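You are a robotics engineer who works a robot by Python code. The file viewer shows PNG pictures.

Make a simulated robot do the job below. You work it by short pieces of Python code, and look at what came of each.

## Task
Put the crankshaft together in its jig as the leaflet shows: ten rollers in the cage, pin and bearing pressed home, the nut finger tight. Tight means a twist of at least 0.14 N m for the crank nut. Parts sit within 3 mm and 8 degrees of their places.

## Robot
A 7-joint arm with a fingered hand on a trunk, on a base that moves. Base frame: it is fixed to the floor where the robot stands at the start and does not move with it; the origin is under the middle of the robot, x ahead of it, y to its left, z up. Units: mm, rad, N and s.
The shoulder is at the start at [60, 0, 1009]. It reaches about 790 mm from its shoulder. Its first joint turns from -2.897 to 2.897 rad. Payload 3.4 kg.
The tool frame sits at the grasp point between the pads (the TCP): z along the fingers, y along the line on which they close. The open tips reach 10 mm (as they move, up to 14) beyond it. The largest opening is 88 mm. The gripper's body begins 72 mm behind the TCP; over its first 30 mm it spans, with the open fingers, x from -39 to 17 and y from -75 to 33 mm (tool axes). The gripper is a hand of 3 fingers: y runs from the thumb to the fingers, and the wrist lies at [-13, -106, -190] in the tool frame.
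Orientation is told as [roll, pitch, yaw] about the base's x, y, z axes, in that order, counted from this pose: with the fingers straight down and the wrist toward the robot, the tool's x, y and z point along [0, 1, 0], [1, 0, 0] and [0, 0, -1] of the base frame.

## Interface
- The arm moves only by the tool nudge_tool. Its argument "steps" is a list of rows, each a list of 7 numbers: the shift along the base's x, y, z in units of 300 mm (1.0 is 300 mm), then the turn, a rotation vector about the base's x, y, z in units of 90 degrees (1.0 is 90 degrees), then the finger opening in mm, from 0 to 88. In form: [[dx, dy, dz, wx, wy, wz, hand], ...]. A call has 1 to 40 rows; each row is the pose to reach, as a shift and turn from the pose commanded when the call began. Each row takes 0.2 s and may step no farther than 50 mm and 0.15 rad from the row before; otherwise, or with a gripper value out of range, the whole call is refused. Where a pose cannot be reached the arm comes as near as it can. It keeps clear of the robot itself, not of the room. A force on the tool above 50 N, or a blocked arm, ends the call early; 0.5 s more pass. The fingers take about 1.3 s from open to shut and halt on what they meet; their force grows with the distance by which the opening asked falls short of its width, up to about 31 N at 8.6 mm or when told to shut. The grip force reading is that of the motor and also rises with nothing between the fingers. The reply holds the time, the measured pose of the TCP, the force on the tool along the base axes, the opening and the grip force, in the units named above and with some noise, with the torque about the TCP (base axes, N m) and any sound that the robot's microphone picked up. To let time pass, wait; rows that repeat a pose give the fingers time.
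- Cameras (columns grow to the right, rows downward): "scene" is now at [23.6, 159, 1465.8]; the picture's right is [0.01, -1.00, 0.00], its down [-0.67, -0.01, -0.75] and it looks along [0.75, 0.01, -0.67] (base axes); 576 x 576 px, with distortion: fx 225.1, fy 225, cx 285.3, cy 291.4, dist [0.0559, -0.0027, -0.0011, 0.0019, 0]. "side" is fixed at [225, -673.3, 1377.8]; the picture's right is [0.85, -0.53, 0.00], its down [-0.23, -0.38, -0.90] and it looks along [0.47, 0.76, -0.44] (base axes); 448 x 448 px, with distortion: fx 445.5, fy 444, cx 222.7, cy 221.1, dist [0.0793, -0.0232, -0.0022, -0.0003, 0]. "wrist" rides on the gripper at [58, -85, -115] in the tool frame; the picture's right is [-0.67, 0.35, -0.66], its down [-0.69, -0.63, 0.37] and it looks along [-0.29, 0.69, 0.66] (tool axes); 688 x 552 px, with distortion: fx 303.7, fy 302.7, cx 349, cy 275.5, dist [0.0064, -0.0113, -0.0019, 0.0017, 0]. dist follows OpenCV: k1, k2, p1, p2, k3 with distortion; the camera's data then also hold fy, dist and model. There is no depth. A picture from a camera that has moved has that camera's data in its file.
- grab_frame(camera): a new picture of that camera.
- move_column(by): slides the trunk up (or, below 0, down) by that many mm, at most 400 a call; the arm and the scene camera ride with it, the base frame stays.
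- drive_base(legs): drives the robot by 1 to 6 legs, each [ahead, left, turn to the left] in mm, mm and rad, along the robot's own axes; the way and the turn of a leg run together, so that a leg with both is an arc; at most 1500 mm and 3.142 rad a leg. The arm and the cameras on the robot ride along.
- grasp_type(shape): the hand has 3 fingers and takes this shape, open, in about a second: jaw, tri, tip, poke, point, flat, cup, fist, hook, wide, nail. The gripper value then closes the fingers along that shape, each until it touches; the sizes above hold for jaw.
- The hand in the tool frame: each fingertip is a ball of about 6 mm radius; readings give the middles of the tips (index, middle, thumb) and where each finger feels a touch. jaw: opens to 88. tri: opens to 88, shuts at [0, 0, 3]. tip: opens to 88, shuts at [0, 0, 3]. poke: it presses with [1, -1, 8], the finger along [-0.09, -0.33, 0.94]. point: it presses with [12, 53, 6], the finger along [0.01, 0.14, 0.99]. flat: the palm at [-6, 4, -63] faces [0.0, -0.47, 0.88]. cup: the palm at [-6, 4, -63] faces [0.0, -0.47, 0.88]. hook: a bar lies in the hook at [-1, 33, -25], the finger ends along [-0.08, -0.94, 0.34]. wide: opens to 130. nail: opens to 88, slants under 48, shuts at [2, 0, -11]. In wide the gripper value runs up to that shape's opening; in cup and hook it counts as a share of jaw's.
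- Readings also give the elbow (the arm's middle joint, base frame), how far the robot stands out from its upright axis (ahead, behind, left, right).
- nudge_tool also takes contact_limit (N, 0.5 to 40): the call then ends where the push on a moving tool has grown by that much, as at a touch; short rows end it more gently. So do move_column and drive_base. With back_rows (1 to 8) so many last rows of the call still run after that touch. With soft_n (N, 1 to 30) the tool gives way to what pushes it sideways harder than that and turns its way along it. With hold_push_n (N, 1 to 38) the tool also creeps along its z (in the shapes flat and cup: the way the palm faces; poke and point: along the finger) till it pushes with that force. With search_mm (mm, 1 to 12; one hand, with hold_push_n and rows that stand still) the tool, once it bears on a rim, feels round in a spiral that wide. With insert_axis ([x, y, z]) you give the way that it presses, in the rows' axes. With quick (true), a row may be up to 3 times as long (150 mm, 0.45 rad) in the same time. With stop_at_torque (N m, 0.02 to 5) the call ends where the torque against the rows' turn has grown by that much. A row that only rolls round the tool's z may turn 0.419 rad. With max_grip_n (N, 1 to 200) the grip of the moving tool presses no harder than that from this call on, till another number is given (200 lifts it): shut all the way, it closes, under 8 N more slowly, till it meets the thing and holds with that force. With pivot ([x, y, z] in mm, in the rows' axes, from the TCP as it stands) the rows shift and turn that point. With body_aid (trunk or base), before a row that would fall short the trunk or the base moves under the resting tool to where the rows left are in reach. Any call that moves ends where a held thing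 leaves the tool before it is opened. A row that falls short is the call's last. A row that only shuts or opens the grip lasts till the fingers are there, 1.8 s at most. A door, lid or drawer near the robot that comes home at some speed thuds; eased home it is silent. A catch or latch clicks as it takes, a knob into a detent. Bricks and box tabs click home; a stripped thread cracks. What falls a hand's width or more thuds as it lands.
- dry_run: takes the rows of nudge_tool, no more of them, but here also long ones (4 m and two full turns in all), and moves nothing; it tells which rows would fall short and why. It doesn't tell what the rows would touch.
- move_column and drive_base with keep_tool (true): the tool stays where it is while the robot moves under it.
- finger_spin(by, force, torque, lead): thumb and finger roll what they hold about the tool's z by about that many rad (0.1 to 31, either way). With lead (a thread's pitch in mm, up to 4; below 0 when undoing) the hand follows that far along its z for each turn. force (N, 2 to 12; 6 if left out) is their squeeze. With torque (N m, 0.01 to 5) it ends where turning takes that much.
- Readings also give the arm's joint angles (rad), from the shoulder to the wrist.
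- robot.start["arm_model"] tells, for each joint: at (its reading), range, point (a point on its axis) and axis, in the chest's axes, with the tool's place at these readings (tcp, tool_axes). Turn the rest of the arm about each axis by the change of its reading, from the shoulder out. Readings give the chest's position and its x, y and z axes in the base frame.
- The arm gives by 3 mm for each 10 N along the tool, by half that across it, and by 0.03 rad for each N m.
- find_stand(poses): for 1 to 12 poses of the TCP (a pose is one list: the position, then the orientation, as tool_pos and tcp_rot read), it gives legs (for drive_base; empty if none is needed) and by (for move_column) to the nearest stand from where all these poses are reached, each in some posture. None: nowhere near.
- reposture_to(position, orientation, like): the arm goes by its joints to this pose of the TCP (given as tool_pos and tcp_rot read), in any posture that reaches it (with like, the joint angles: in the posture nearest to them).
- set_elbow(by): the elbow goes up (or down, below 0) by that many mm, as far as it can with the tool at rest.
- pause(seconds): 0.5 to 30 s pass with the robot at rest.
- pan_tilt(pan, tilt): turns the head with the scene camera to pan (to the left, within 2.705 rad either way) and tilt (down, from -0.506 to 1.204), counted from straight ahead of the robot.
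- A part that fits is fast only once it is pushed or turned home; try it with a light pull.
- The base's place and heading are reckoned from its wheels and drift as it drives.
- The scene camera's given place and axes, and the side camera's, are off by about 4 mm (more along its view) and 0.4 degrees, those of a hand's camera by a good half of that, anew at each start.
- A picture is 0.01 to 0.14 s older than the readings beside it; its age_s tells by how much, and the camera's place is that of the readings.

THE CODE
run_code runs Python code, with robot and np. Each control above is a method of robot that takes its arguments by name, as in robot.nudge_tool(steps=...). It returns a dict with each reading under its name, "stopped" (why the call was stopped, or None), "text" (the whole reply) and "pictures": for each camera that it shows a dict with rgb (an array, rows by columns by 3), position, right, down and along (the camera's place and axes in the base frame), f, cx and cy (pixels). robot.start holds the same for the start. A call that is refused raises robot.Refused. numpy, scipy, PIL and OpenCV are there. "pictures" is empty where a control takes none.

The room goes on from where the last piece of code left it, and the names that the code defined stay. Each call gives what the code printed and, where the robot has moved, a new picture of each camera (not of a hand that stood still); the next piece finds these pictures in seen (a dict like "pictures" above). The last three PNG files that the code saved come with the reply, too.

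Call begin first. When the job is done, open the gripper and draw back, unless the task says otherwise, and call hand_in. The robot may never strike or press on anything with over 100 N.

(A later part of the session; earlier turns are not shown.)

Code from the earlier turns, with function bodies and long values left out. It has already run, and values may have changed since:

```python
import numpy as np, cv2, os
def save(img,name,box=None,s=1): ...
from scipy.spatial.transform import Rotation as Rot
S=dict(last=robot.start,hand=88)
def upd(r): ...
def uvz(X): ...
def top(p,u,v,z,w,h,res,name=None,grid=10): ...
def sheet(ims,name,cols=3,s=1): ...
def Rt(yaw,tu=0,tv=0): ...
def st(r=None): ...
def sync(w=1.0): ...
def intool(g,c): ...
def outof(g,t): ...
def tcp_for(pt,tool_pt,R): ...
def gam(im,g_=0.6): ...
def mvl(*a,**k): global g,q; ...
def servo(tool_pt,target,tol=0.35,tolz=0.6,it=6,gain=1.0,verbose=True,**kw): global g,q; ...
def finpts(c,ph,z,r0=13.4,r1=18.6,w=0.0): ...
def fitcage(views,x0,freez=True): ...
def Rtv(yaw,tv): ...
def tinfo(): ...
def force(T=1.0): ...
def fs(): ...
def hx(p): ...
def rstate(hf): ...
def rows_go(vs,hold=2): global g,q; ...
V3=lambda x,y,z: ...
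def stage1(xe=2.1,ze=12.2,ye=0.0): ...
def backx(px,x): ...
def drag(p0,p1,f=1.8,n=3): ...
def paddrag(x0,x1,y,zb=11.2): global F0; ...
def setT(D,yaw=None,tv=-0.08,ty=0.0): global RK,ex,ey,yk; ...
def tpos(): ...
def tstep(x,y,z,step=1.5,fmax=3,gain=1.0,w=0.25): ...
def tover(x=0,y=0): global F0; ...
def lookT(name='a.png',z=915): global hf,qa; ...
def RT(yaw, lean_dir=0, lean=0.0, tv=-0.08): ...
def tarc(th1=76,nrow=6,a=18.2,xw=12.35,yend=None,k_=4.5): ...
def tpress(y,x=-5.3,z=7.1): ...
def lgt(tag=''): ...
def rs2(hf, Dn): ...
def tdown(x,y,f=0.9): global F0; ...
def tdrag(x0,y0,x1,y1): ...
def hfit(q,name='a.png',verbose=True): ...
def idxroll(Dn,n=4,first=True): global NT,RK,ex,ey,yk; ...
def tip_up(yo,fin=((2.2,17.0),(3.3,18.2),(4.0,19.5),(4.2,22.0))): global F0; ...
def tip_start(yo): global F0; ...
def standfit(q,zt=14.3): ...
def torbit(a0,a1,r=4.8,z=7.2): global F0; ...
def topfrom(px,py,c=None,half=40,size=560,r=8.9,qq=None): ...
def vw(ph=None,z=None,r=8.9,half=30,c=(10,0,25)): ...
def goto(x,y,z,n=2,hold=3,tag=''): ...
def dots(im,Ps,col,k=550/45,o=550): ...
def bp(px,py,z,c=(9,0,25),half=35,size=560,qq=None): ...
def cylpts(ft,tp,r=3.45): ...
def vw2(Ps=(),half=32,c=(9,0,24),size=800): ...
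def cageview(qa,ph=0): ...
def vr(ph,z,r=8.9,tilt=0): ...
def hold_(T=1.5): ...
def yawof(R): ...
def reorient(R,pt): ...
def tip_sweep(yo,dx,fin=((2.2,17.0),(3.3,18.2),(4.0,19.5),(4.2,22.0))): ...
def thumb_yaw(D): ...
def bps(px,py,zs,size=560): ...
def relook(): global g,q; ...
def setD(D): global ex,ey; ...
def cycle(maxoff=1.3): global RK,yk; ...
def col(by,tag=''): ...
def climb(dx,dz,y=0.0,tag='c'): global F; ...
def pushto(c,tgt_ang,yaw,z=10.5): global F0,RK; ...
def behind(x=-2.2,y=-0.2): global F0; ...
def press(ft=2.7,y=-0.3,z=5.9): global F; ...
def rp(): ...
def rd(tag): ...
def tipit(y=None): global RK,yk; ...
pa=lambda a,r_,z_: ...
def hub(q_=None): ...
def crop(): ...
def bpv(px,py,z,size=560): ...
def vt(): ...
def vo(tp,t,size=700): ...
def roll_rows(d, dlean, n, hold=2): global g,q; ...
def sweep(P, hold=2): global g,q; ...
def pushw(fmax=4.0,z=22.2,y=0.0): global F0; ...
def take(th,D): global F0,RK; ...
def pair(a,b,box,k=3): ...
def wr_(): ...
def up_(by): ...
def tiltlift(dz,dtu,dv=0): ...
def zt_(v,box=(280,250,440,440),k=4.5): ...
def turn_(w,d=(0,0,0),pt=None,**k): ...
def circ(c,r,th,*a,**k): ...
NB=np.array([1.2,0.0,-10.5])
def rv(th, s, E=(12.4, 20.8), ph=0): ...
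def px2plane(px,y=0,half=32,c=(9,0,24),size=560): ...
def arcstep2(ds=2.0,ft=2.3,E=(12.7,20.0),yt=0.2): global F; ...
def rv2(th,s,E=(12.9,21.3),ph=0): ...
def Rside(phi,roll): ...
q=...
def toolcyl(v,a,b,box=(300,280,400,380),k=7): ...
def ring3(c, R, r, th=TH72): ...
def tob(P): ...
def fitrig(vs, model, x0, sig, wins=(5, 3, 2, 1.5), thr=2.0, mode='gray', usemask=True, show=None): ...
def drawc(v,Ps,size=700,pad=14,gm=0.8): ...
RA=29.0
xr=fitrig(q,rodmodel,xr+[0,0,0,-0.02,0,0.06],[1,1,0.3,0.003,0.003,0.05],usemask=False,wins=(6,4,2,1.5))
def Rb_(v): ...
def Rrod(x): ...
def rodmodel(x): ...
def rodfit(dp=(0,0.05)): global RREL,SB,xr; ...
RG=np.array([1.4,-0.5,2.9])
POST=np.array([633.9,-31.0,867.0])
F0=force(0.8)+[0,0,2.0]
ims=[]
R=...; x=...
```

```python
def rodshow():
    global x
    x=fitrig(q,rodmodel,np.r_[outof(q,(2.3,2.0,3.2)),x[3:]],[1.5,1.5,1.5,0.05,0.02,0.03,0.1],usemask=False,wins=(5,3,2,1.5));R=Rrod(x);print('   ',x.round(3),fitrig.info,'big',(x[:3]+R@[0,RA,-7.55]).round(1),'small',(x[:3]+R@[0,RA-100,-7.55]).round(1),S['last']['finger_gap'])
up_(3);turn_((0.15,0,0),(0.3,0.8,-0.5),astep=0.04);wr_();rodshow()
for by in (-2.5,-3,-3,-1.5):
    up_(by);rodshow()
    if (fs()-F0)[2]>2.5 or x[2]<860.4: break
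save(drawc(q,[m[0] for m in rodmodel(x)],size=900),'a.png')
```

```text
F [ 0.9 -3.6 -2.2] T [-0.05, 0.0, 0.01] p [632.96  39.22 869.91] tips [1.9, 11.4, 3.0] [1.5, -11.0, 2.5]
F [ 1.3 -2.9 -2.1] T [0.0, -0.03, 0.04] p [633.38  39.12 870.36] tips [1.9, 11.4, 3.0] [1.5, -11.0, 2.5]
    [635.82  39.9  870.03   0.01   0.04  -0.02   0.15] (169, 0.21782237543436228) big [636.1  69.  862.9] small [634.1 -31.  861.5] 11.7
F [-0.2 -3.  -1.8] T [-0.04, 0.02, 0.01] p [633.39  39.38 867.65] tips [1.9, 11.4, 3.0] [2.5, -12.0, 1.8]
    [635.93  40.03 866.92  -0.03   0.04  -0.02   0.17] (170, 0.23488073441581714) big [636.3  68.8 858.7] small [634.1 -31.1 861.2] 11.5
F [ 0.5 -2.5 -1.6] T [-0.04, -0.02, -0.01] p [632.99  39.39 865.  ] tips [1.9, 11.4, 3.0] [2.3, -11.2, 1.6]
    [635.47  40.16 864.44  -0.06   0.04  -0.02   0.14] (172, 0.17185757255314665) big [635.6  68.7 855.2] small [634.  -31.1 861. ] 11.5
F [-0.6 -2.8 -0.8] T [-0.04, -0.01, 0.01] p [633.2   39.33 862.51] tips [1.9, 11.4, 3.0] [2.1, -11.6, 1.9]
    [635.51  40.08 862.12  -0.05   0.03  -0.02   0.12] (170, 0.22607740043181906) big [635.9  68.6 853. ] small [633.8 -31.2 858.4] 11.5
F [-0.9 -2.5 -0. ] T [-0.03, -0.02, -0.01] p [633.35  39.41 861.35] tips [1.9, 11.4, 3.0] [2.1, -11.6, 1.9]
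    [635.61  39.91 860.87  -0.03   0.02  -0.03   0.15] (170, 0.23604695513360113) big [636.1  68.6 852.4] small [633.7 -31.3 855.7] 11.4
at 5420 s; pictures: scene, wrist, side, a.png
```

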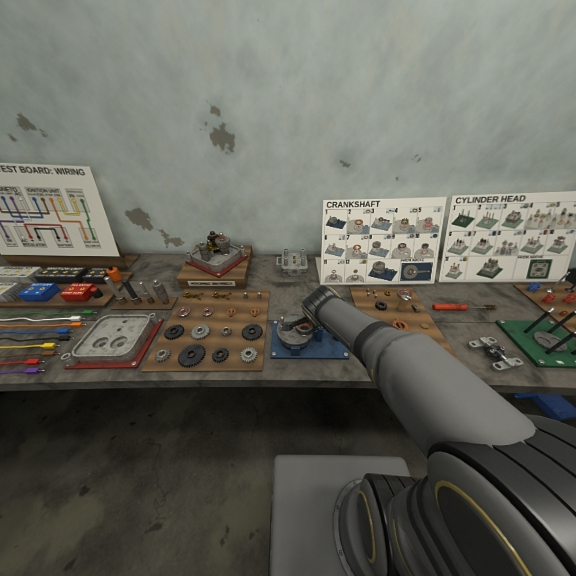

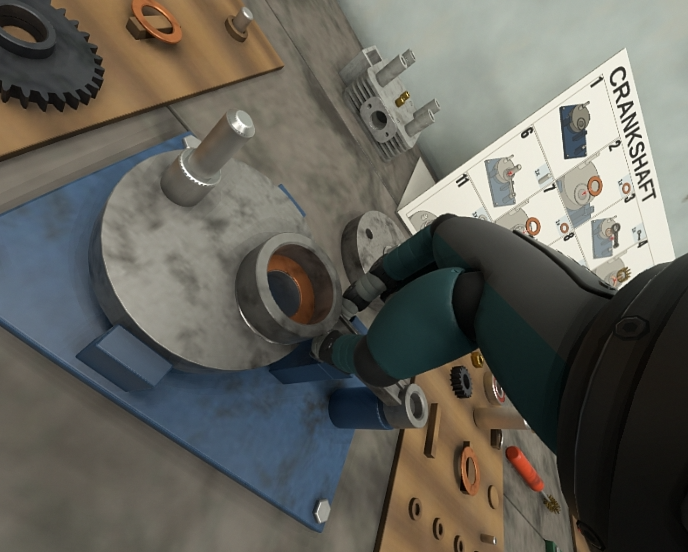

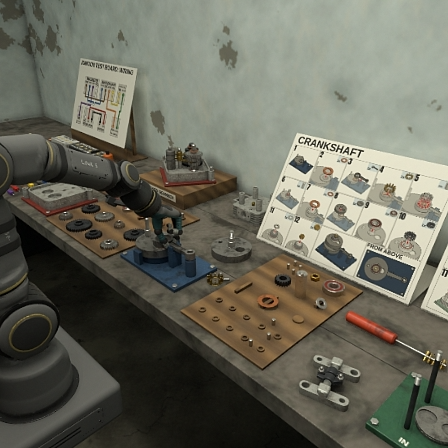

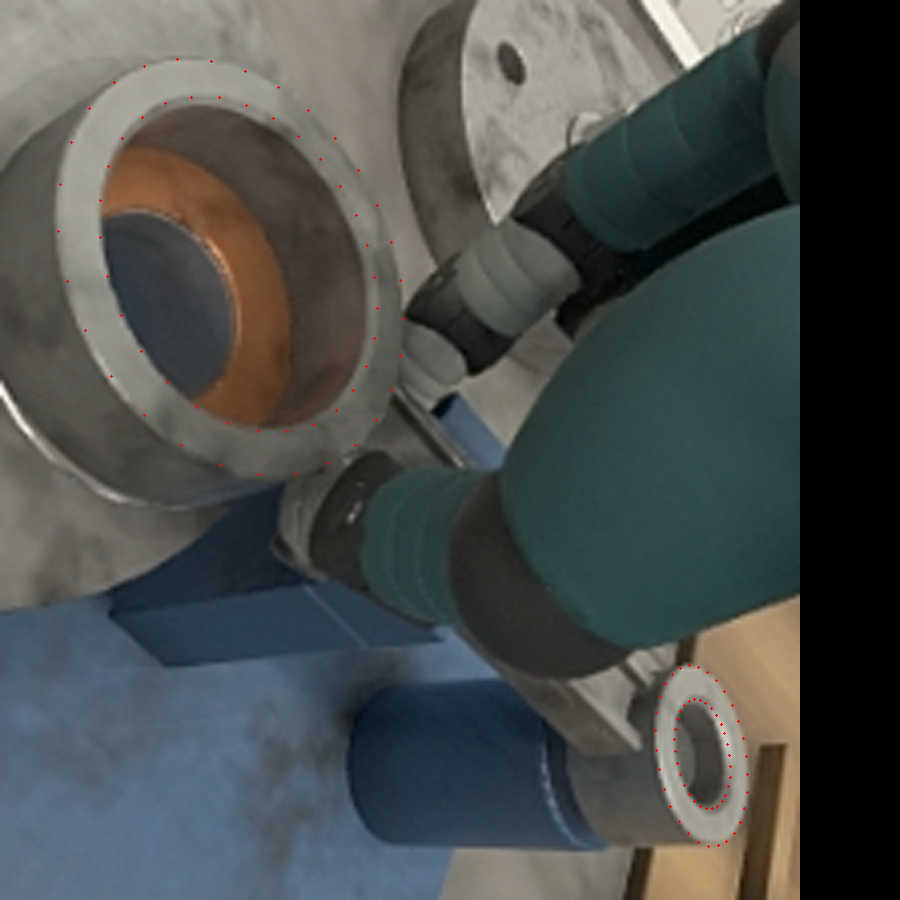

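```python
mvl(hand=24,hold=4);mvl(d=(0,0.5,25),step=6,contact_limit=5);R_=Rt(0,0,0);mvl((700,15,930),R_);qA=q;mvl((660,-10,920));qB=q
x=fitrig([qA,qB],rodmodel,[635,39.7,859.9,0,0,-0.01,0.1],[1.5,1.5,1.5,0.03,0.02,0.03,0.1]);R=Rrod(x);print(x.round(3),fitrig.info,'big top',x[:3]+R@[0,RA,7.55],'small top',x[:3]+R@[0,RA-100,7.55]);RODC=np.r_[(x[:3]+R@[0,RA,7.55])[:2],867.4]
r=upd(robot.grasp_type(shape='nail'));S['hand']=88;sync();mvl((735,-125,905),hand=44);qK=q;mvl((700,-135,895));qK2=q;print(qK['nin'],qK2['nin'])
sheet([gam(top(qA,635,55,867.4,70,70,9,grid=5),0.8),gam(top(qK,675,-84,812,70,70,9,grid=5),0.7),gam(top(qK,675,-84,804,70,70,9,grid=5),0.7)],'a.png',cols=3)
```

```text
[635.01  40.23 859.95   0.01  -0.01  -0.02  -0.09] (280, 0.18522513011850744) big top [635.44  69.19 867.64] small top [633.68 -30.79 867.17]
486 489
at 5430 s; pictures: scene, wrist, side, a.png
```

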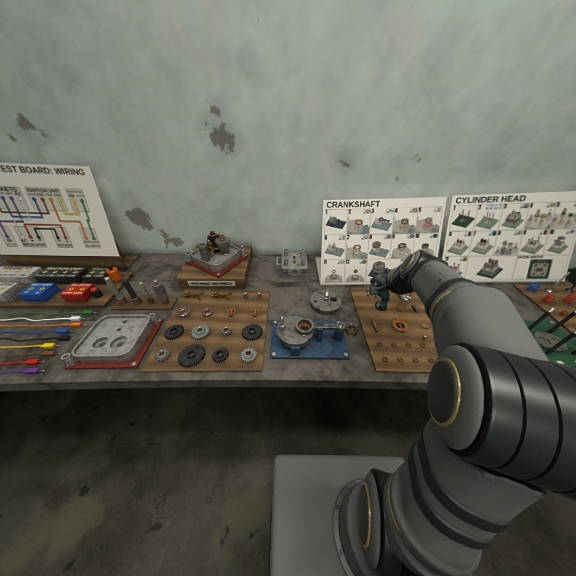

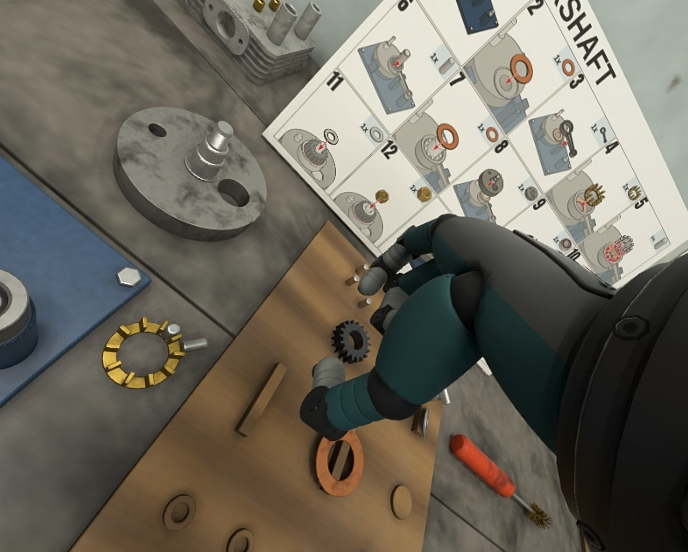

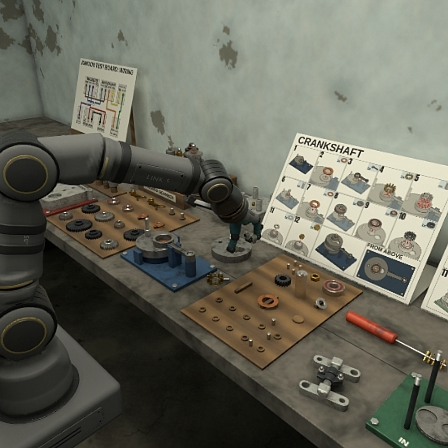

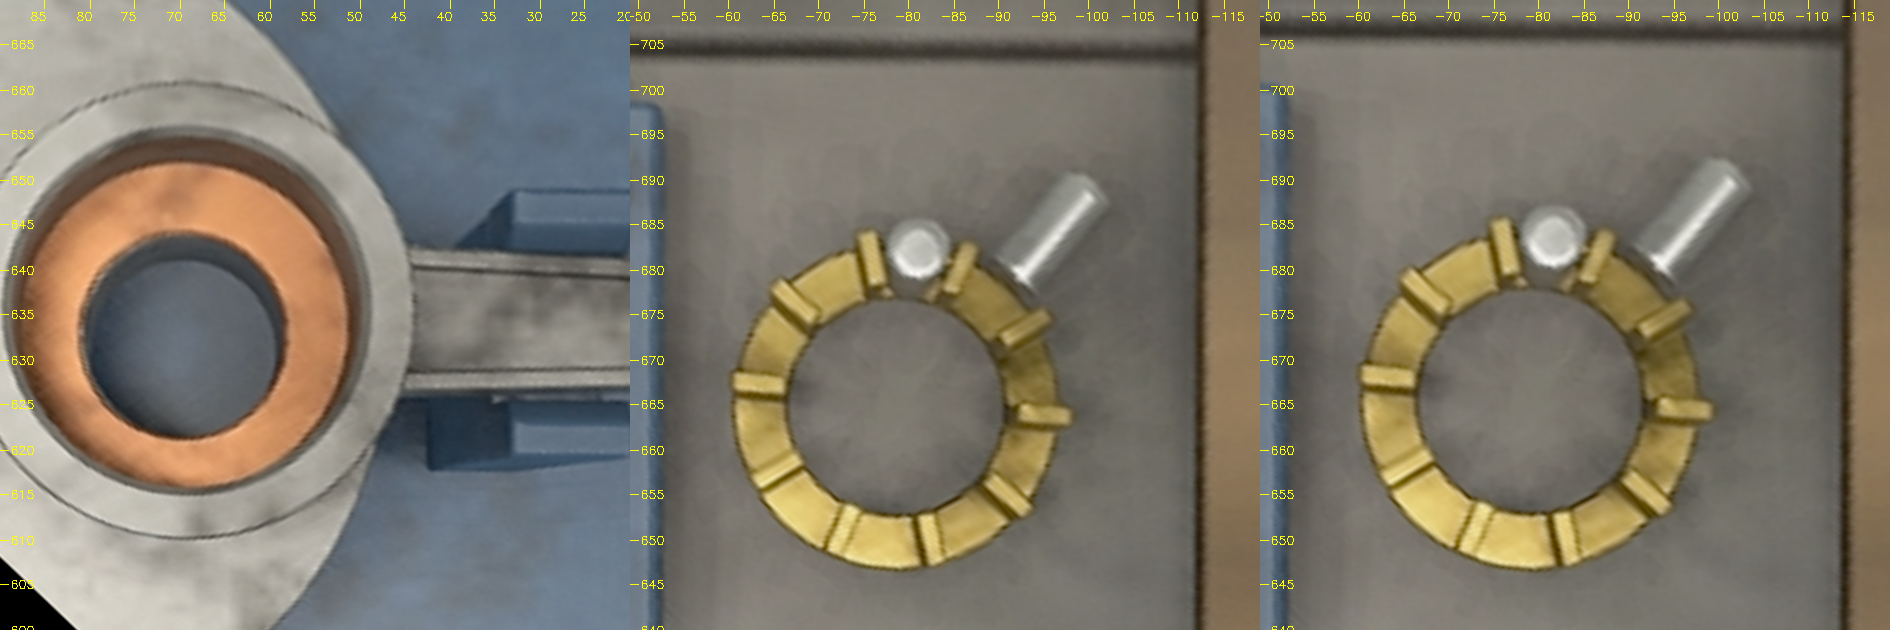

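```python
CGn=fitcage([qK,qK2],[665.5,-79.3,np.radians(12),811.9],freez=True);print(CGn,np.degrees(CGn[2]))
yc=CGn[2]+np.radians(18);R_=Rtv(yc,-0.02);PP=NB;GR=np.array([CGn[0],CGn[1],809.7])
mvl(tcp_for(GR+[0,0,75],NB,R_),R_,hand=42,max_grip_n=20);mvl(d=GR+[0,0,17]-outof(q,NB),step=10)
servo(NB,GR+[0,0,16],tol=0.6,tolz=1.5,it=3,verbose=False);F0=force(1.0);print(q['nin'],q['sig'])
mvl(d=GR-outof(q,NB),step=4,contact_limit=2.5);servo(NB,GR,tol=0.5,tolz=0.5,it=4,contact_limit=2.5);q1=q;wr_()
mvl(hand=20,max_grip_n=3,hold=6);st();wr_();qG=q;up_(5);tinfo()
sheet([zt_(v,(260,240,420,440),3.5) for v in (q1,qG,q)],'a.png',cols=3)
```

```text
[665.67 -79.25   0.21 811.52] 11.879029489778036
65 0.2484622336549414
  err [-0.39 -0.31 -0.2 ] sig 0.29
  err [ 0.36  0.6  -0.28] sig 0.33
  err [-0.19  0.32 -0.05] sig 0.31
F [ 0.2 -0.2 -0.1] T [0.03, 0.02, 0.02] p [665.74 -79.54 809.85] tips [1.2, 26.7, -10.5] [1.3, -27.8, -10.9]
t 5441.4 gap 28.1 grip 3.0 tips [[0.6, 20.5, -11.2], [-8.1, -2.7, -44.9], [0.8, -20.8, -10.7]] touch [[1.0, 18.4, -9.8], None, [-0.5, -18.5, -10.4]] F [-0.02, 0.1, 0.16] T [0.01, 0.03, 0.0] stop None
F [0.2 0.1 0.6] T [0.02, 0.01, 0.04] p [665.5 -79.7 810.2] tips [0.6, 20.5, -11.2] [0.8, -20.8, -10.7]
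F [ 0.3  0.  -0.6] T [-0.03, 0.0, 0.02] p [666.18 -78.86 814.58] tips [1.4, 20.0, -9.9] [0.9, -19.5, -12.2]
  t 5443.8 gap 27.4 grip 3.2 tips [ 1.4 20.  -9.9] [  0.9 -19.5 -12.2] touch [[0.5, 17.7, -9.4], None, [1.6, -16.9, -10.6]] F [0.08, 0.15, -0.68]
at 5444 s; pictures: scene, wrist, side, a.png
```

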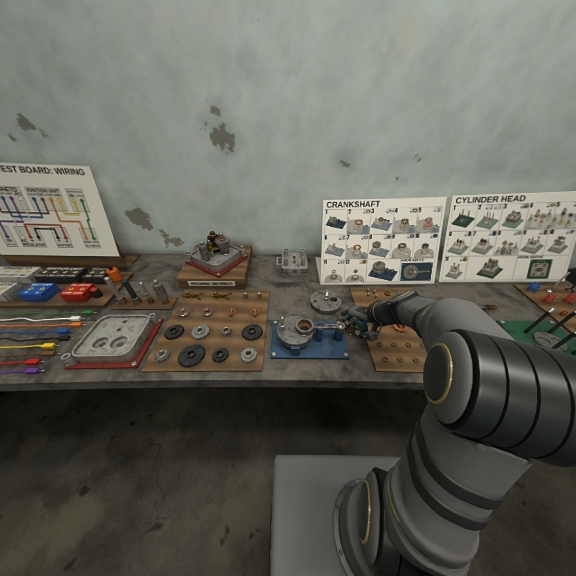

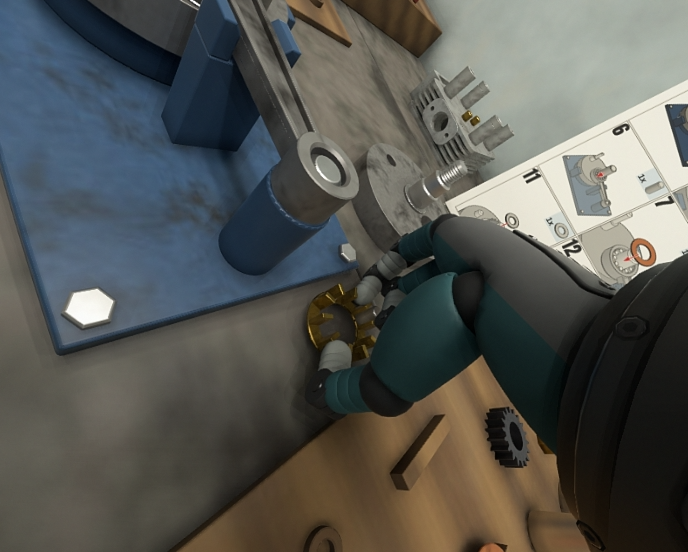

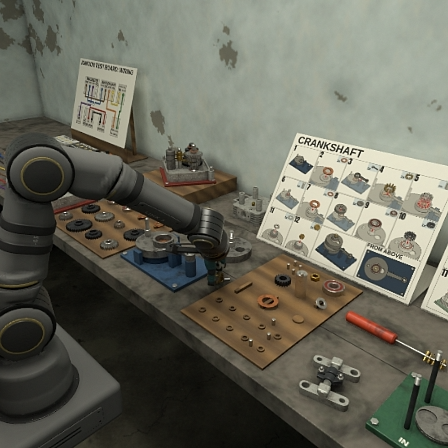

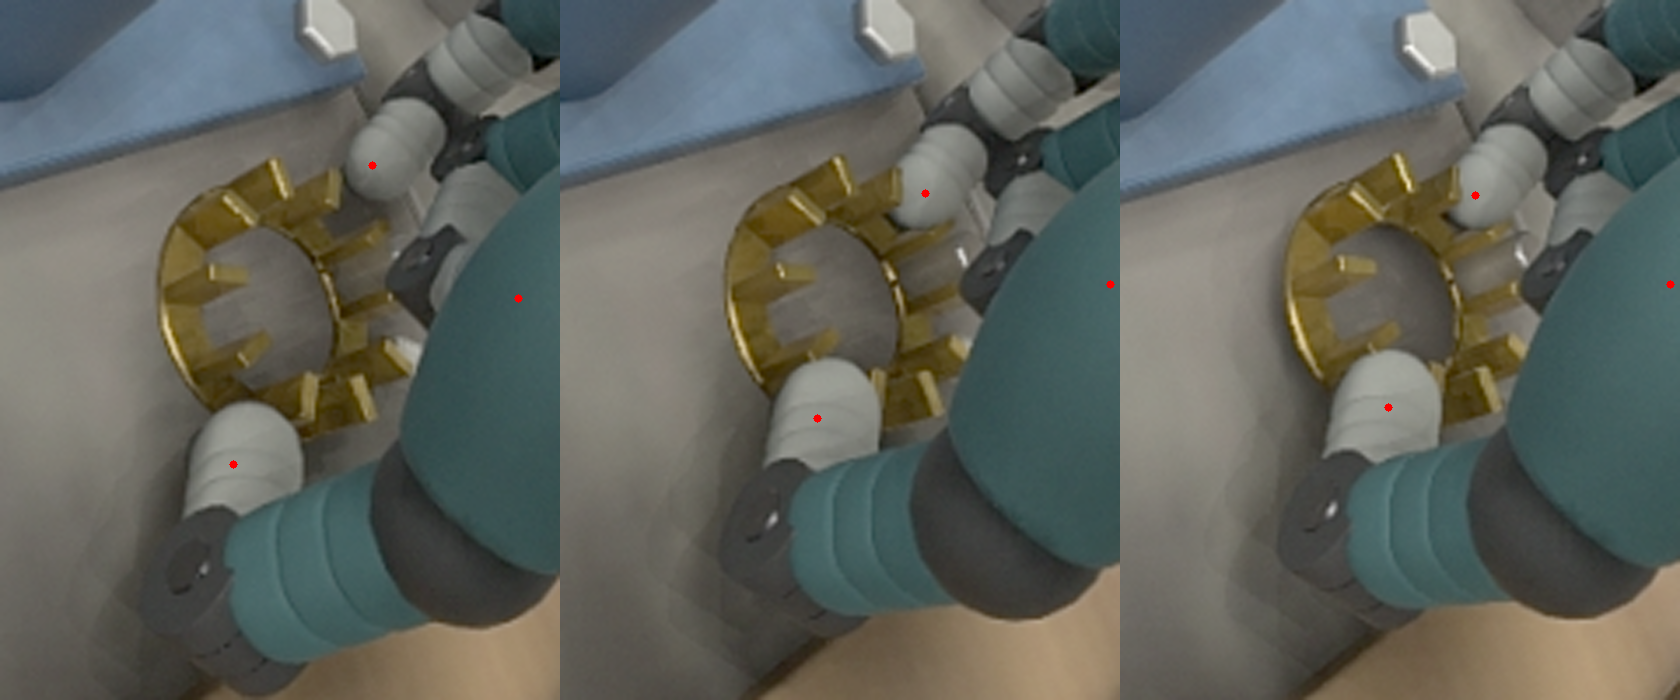

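```python
CB=intool(qG,(665.67,-79.25,800.2));CREL=Rb_(qG).T;print(CB)
R_=Rtv(np.radians(18),-0.02)
mvl(d=(0,0,75),step=10,w=0);mvl(tcp_for(RODC+[0,0,14],CB,R_),R_,step=14,astep=0.04);servo(CB,RODC+[0,0,6],tol=0.6,tolz=1.0,it=3,step=4);tinfo()
def cagemodel(x):
    R=Rot.from_rotvec([x[3],x[4],0]).as_matrix();return [(ring3(x[:3]+R@[0,0,0.1],R,x[5]),-1,'near'),(ring3(x[:3]+R@[0,0,0.9],R,x[6]),1,'far')]
xc0=fitrig([qK,qK2],cagemodel,[665.67,-79.25,800.2,0,0,18.5,12.7],[0.3,0.3,0.3,0.002,0.002,1,1],mode='blue',usemask=False);print(xc0,fitrig.info)
xc=fitrig(q,cagemodel,np.r_[outof(q,CB),0,0,xc0[5:]],[0.7,0.7,0.7,0.06,0.06,0.03,0.03],mode='blue',usemask=False,wins=(3,2,1.5));print(xc,fitrig.info,intool(q,xc[:3]))
P=finpts(outof(q,CB)[:2],0.0,outof(q,CB)[2]+11.4);P=np.array([uvz(p) for p in P.reshape(-1,3)])
save(drawc(q,[m[0] for m in cagemodel(xc)]+[P,ring3(RODC,np.eye(3),20.5)],size=900),'a.png')
```

```text
[ 1.46  0.14 -0.5 ]
  err [-0.85  0.17 -8.21] sig 0.05
  err [ 0.21 -0.27  0.13] sig 0.05
  t 5449.8 gap 27.7 grip 3.0 tips [ 1.4 20.  -9.9] [  0.9 -19.5 -12.2] touch [[1.5, 17.7, -9.1], None, [1.3, -17.1, -11.0]] F [0.26, 0.07, -0.45] 
[665.84 -79.31 800.18   0.     0.    19.47  12.22] (119, 0.24747693851313657)
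[636.74  69.57 873.3   -0.01   0.01  19.47  12.22] (46, 0.2864068835759188) [ 1.09  1.62 -0.5 ]
at 5450 s; pictures: scene, wrist, side, a.png
```

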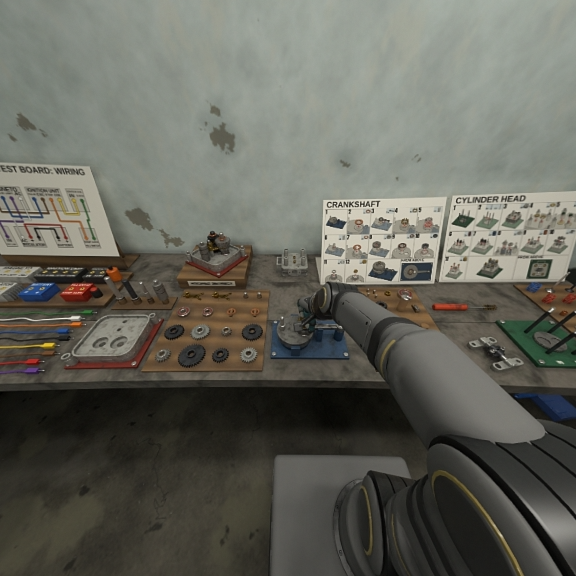

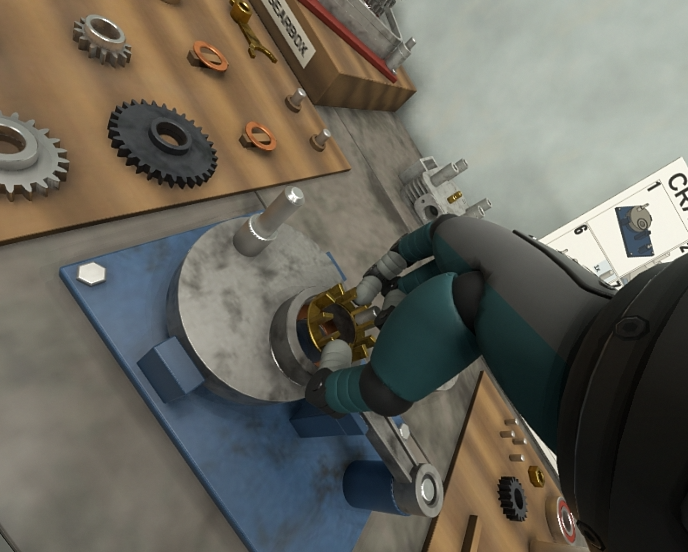

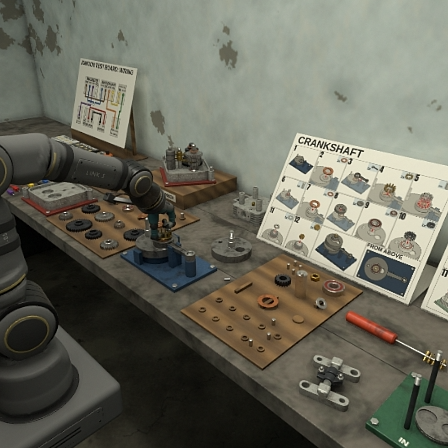

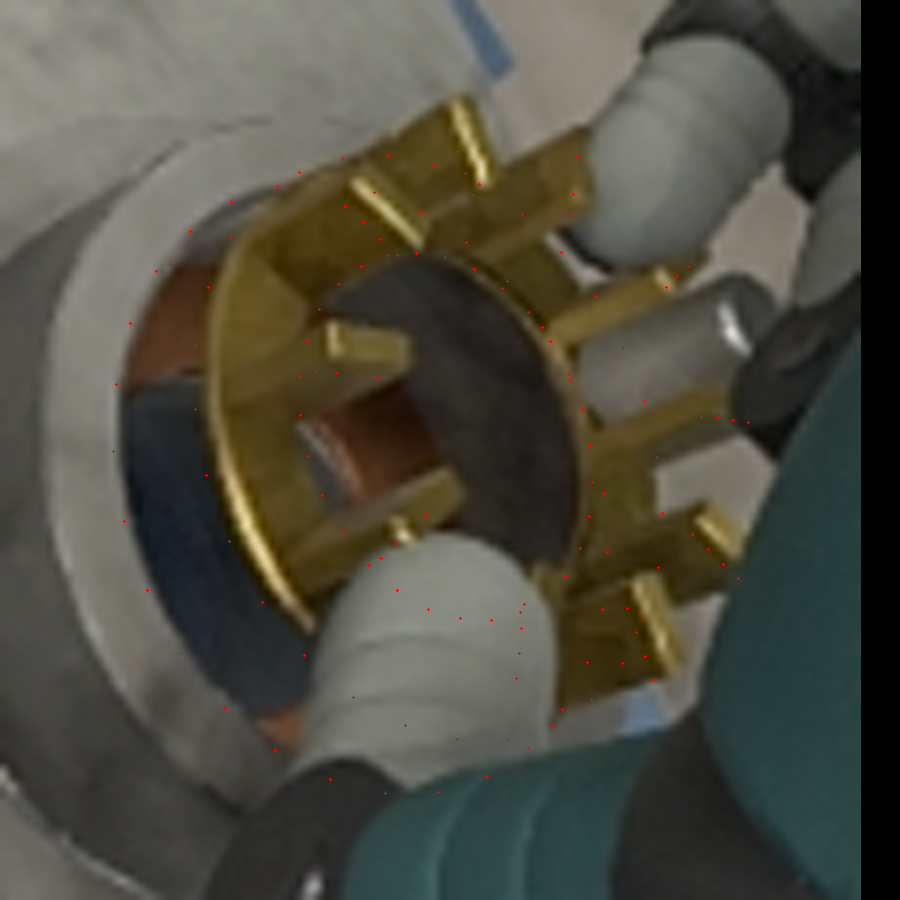

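```python
CB=np.array([1.2,1.3,-0.6]);PP=CB;servo(CB,RODC+[0,0,3],tol=0.4,tolz=0.8,it=4,step=2);F0=force(1.0);ims=[]
for z in (866.5,864.5,863.2,862.5):
    up_(z-outof(q,CB)[2]);tinfo()
    if (fs()-F0)[2]>1.2: break
save(zt_(q,(260,250,420,420),5),'a.png')
```

```text
err [-0.96 -0.38 -3.  ] sig 0.05
  err [ 0.4  -0.39 -0.32] sig 0.05
  err [-0.2   0.1  -0.07] sig 0.05
F [-0.1 -0.   0.2] T [0.02, -0.06, 0.03] p [635.45  69.28 866.58] tips [1.4, 20.0, -9.9] [0.9, -19.5, -12.2]
  t 5453.8 gap 27.7 grip 3.1 tips [ 1.4 20.  -9.9] [  0.9 -19.5 -12.2] touch [[1.0, 18.1, -9.5], None, [1.7, -17.2, -11.8]] F [-0.19, 0.04, -0.26] 
F [ 0.  -0.3 -0. ] T [0.0, -0.02, 0.03] p [635.    68.79 864.29] tips [1.4, 20.0, -9.9] [0.9, -19.5, -12.2]
  t 5455.4 gap 27.7 grip 3.2 tips [ 1.4 20.  -9.9] [  0.9 -19.5 -12.2] touch [[1.8, 18.0, -9.2], None, [0.6, -17.2, -12.0]] F [-0.02, -0.27, -0.55] 
F [-0.2 -0.4  1.2] T [0.0, 0.01, -0.01] p [635.38  69.26 863.35] tips [1.4, 20.0, -9.9] [0.9, -19.5, -12.2]
  t 5456.7 gap 27.3 grip 3.2 tips [ 1.4 20.  -9.9] [  0.9 -19.5 -12.2] touch [[0.8, 17.6, -9.9], None, [1.2, -18.4, -8.6]] F [-0.23, -0.31, 0.68] 
F [0.3 0.4 3.5] T [0.02, 0.02, -0.02] p [634.91  68.97 863.09] tips [1.4, 20.0, -9.9] [0.8, -18.7, -12.3]
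  t 5458.1 gap 27.7 grip 2.7 tips [ 1.4 20.  -9.9] [  0.8 -18.7 -12.3] touch [[1.8, 19.1, -7.9], None, [0.9, -18.3, -9.4]] F [0.25, 0.46, 2.98]
at 5458 s; pictures: scene, wrist, side, a.png
```

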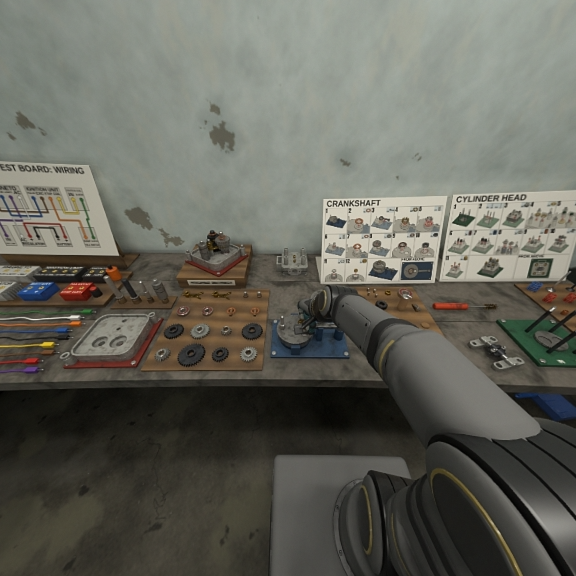

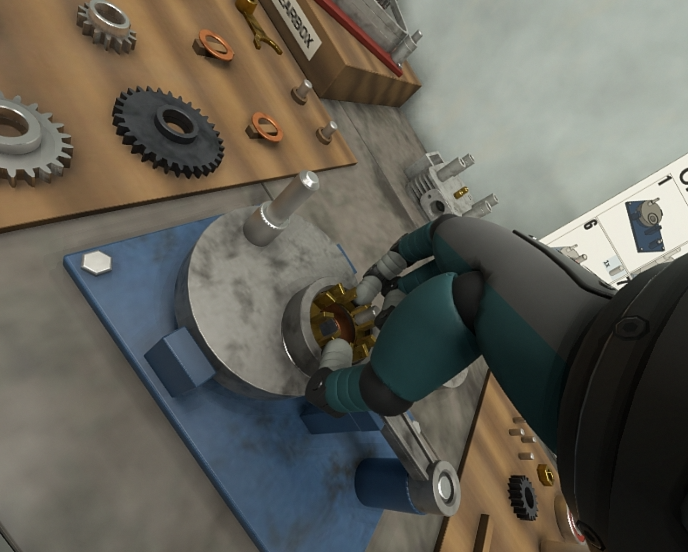

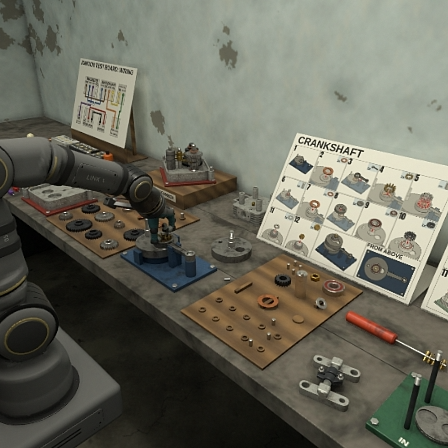

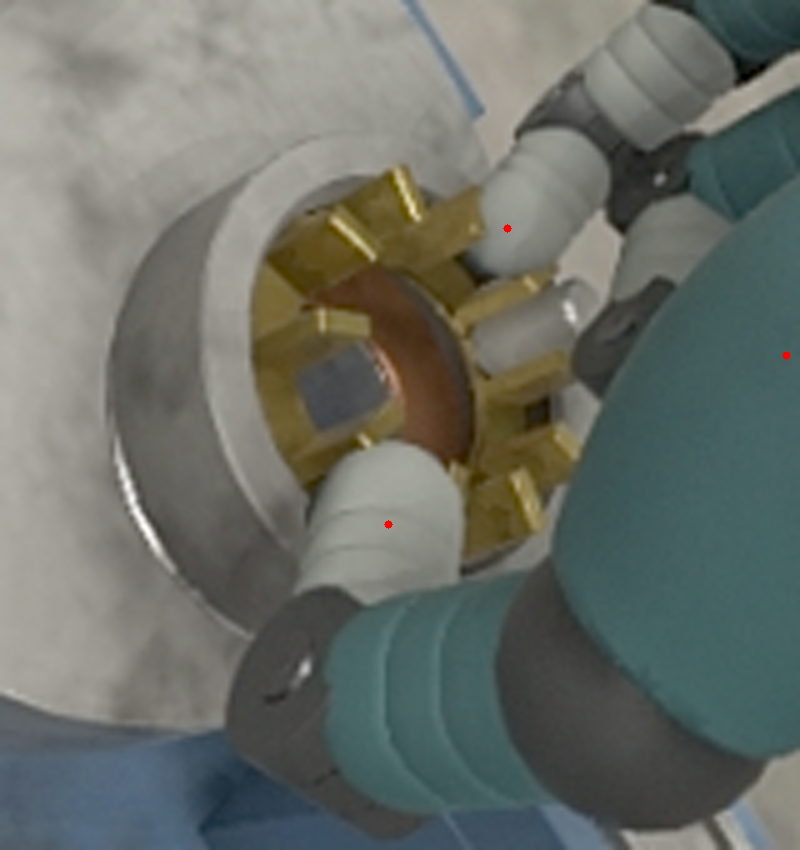

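```python
up_(1.0);mvl(hand=46,hold=5);q1=q;tinfo();mvl(d=(0,0,20),step=5);R_=Rt(0,0,0);mvl((705,15,915),R_);qA=q;mvl((670,0,905));qB=q
CG=fitcage([qA,qB],[RODC[0],RODC[1],0.0,863.7],freez=True);print(CG,np.degrees(CG[2]))
sheet([gam(top(qA,635,69,863.7,56,56,12,grid=5),0.8),gam(top(qB,635,69,863.7,56,56,12,grid=5),0.8)],'a.png',cols=2);save(zt_(q1,(260,250,420,420),4),'b.png')
```

```text
F [ 0.3 -0.5  1.4] T [-0.01, 0.04, 0.04] p [635.26  69.39 863.2 ] tips [1.4, 20.0, -9.9] [0.8, -18.7, -12.3]
  t 5461.4 gap 47.9 grip 0.0 tips [-0.1 29.8 -9.8] [  0.5 -30.2 -10.6] touch None F [0.03, 0.02, 0.8] 
[636.88  69.2    0.03 862.52] 1.8528879487584635
at 5465 s; pictures: scene, wrist, side, a.png, b.png
```

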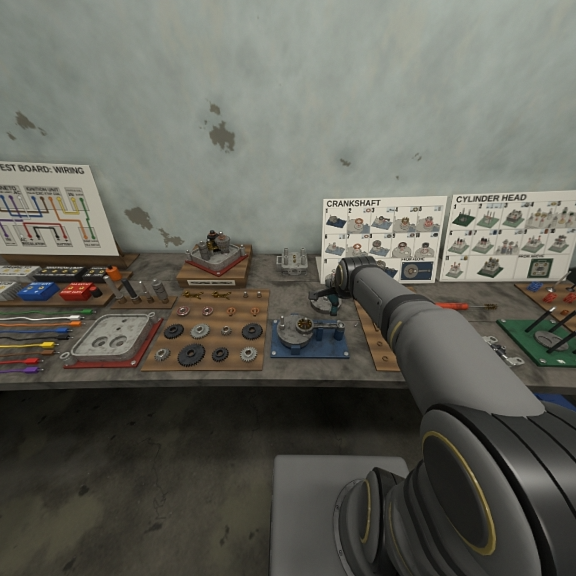

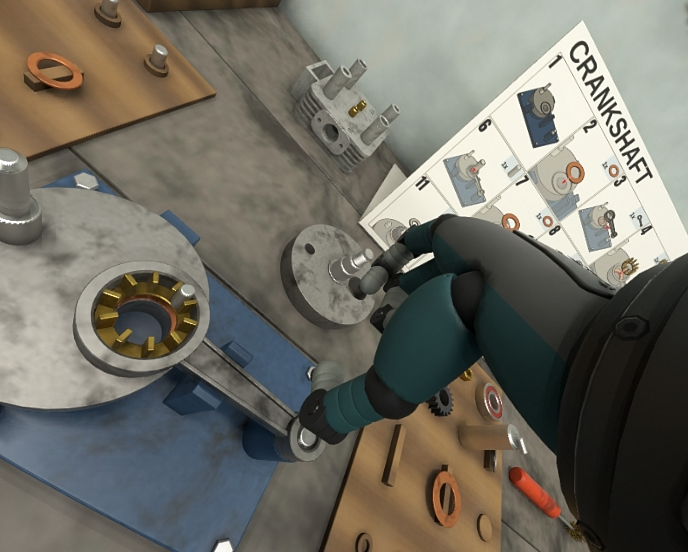

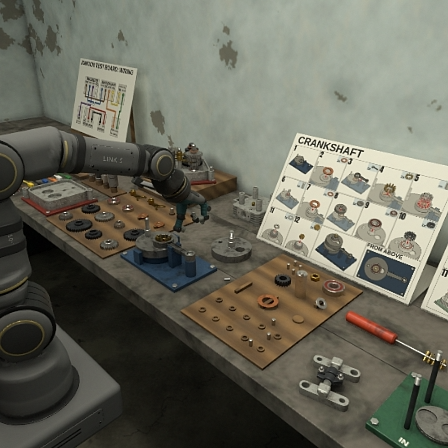

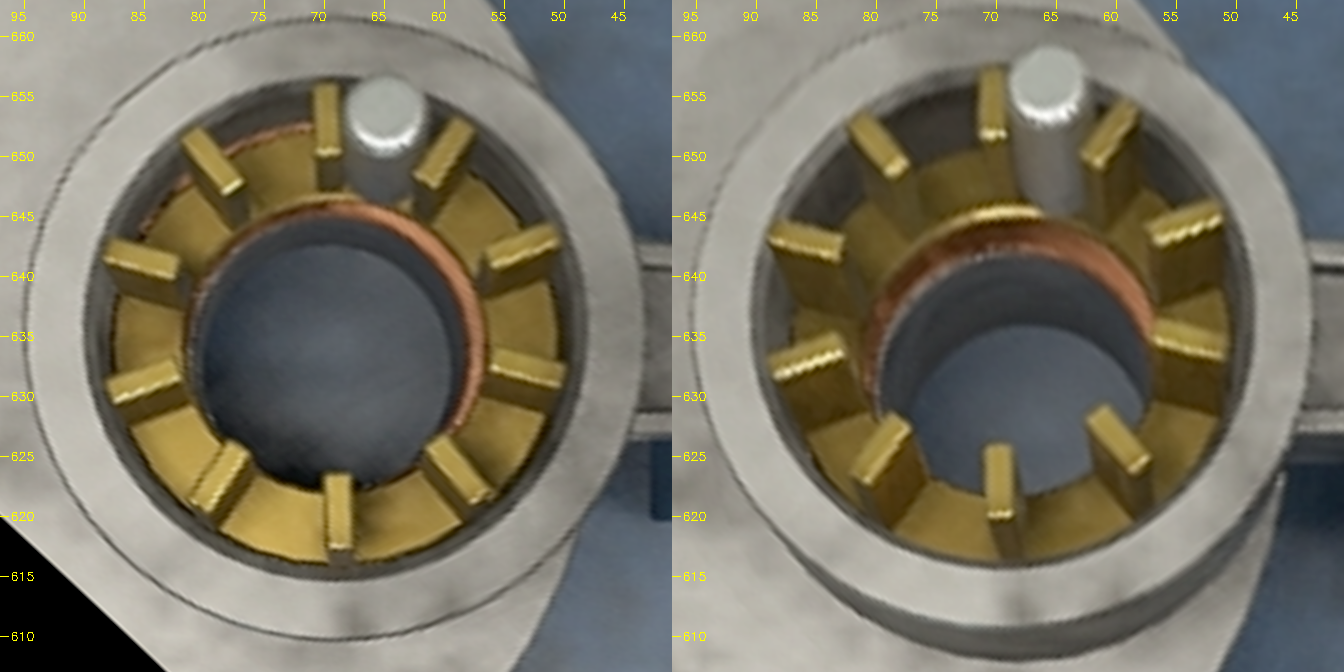

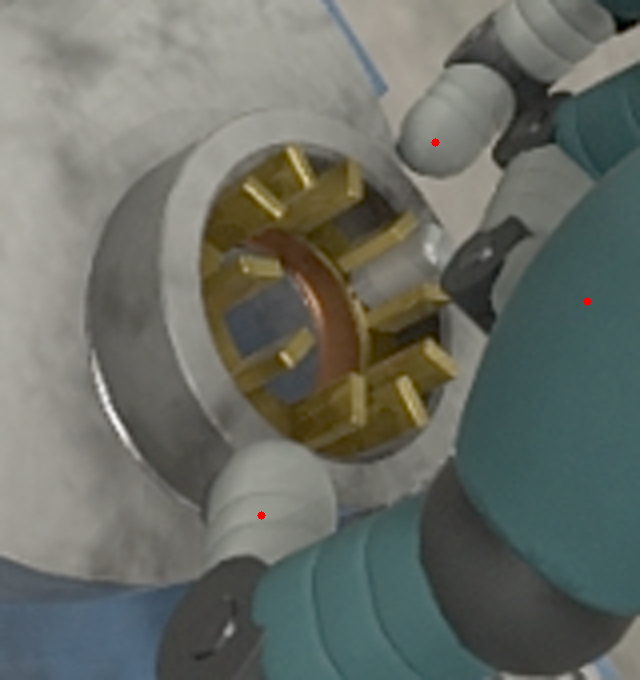

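```python
TN=np.array([0.6,-26.5,-5.0]);PP=TN;R_=Rtv(0.03,0.10);TG=np.array([620.8,68.7,874.0])
mvl(tcp_for(TG+[0,0,14],TN,R_),R_);servo(TN,TG+[0,0,5],tol=0.7,tolz=1.0,it=3,verbose=False,contact_limit=3);F0=force(1.0);ims=[zt_(q,(240,250,420,450),3)]
mvl(d=(0,0,867.0-outof(q,TN)[2]),step=1.5,contact_limit=5);wr_();tinfo();ims.append(zt_(q,(240,250,420,450),3))
mvl(d=(0,0,14),step=4);ims.append(zt_(q,(240,250,420,450),3));sheet(ims,'b.png',cols=3)
R_=Rt(0,0,0);mvl((705,15,915),R_);qA=q;mvl((670,0,905));qB=q
CG=fitcage([qA,qB],[RODC[0],RODC[1],0.0,863.7],freez=True);print(CG,np.degrees(CG[2]))
sheet([gam(top(qA,635,69,863.7,56,56,12,grid=5),0.8),gam(top(qB,635,69,863.7,56,56,12,grid=5),0.8)],'a.png',cols=2)
```

```text
F [ 0.2 -0.   0.1] T [-0.04, 0.01, 0.02] p [620.62  68.68 867.99] tips [-0.1, 29.8, -9.8] [0.5, -30.2, -10.6]
  t 5471.7 gap 47.9 grip 0.0 tips [-0.1 29.8 -9.8] [  0.5 -30.2 -10.6] touch None F [0.17, 0.01, 0.07] 
[634.8   69.09   0.03 863.72] 1.8731130556909947
at 5475 s; pictures: scene, wrist, side, b.png, a.png
```

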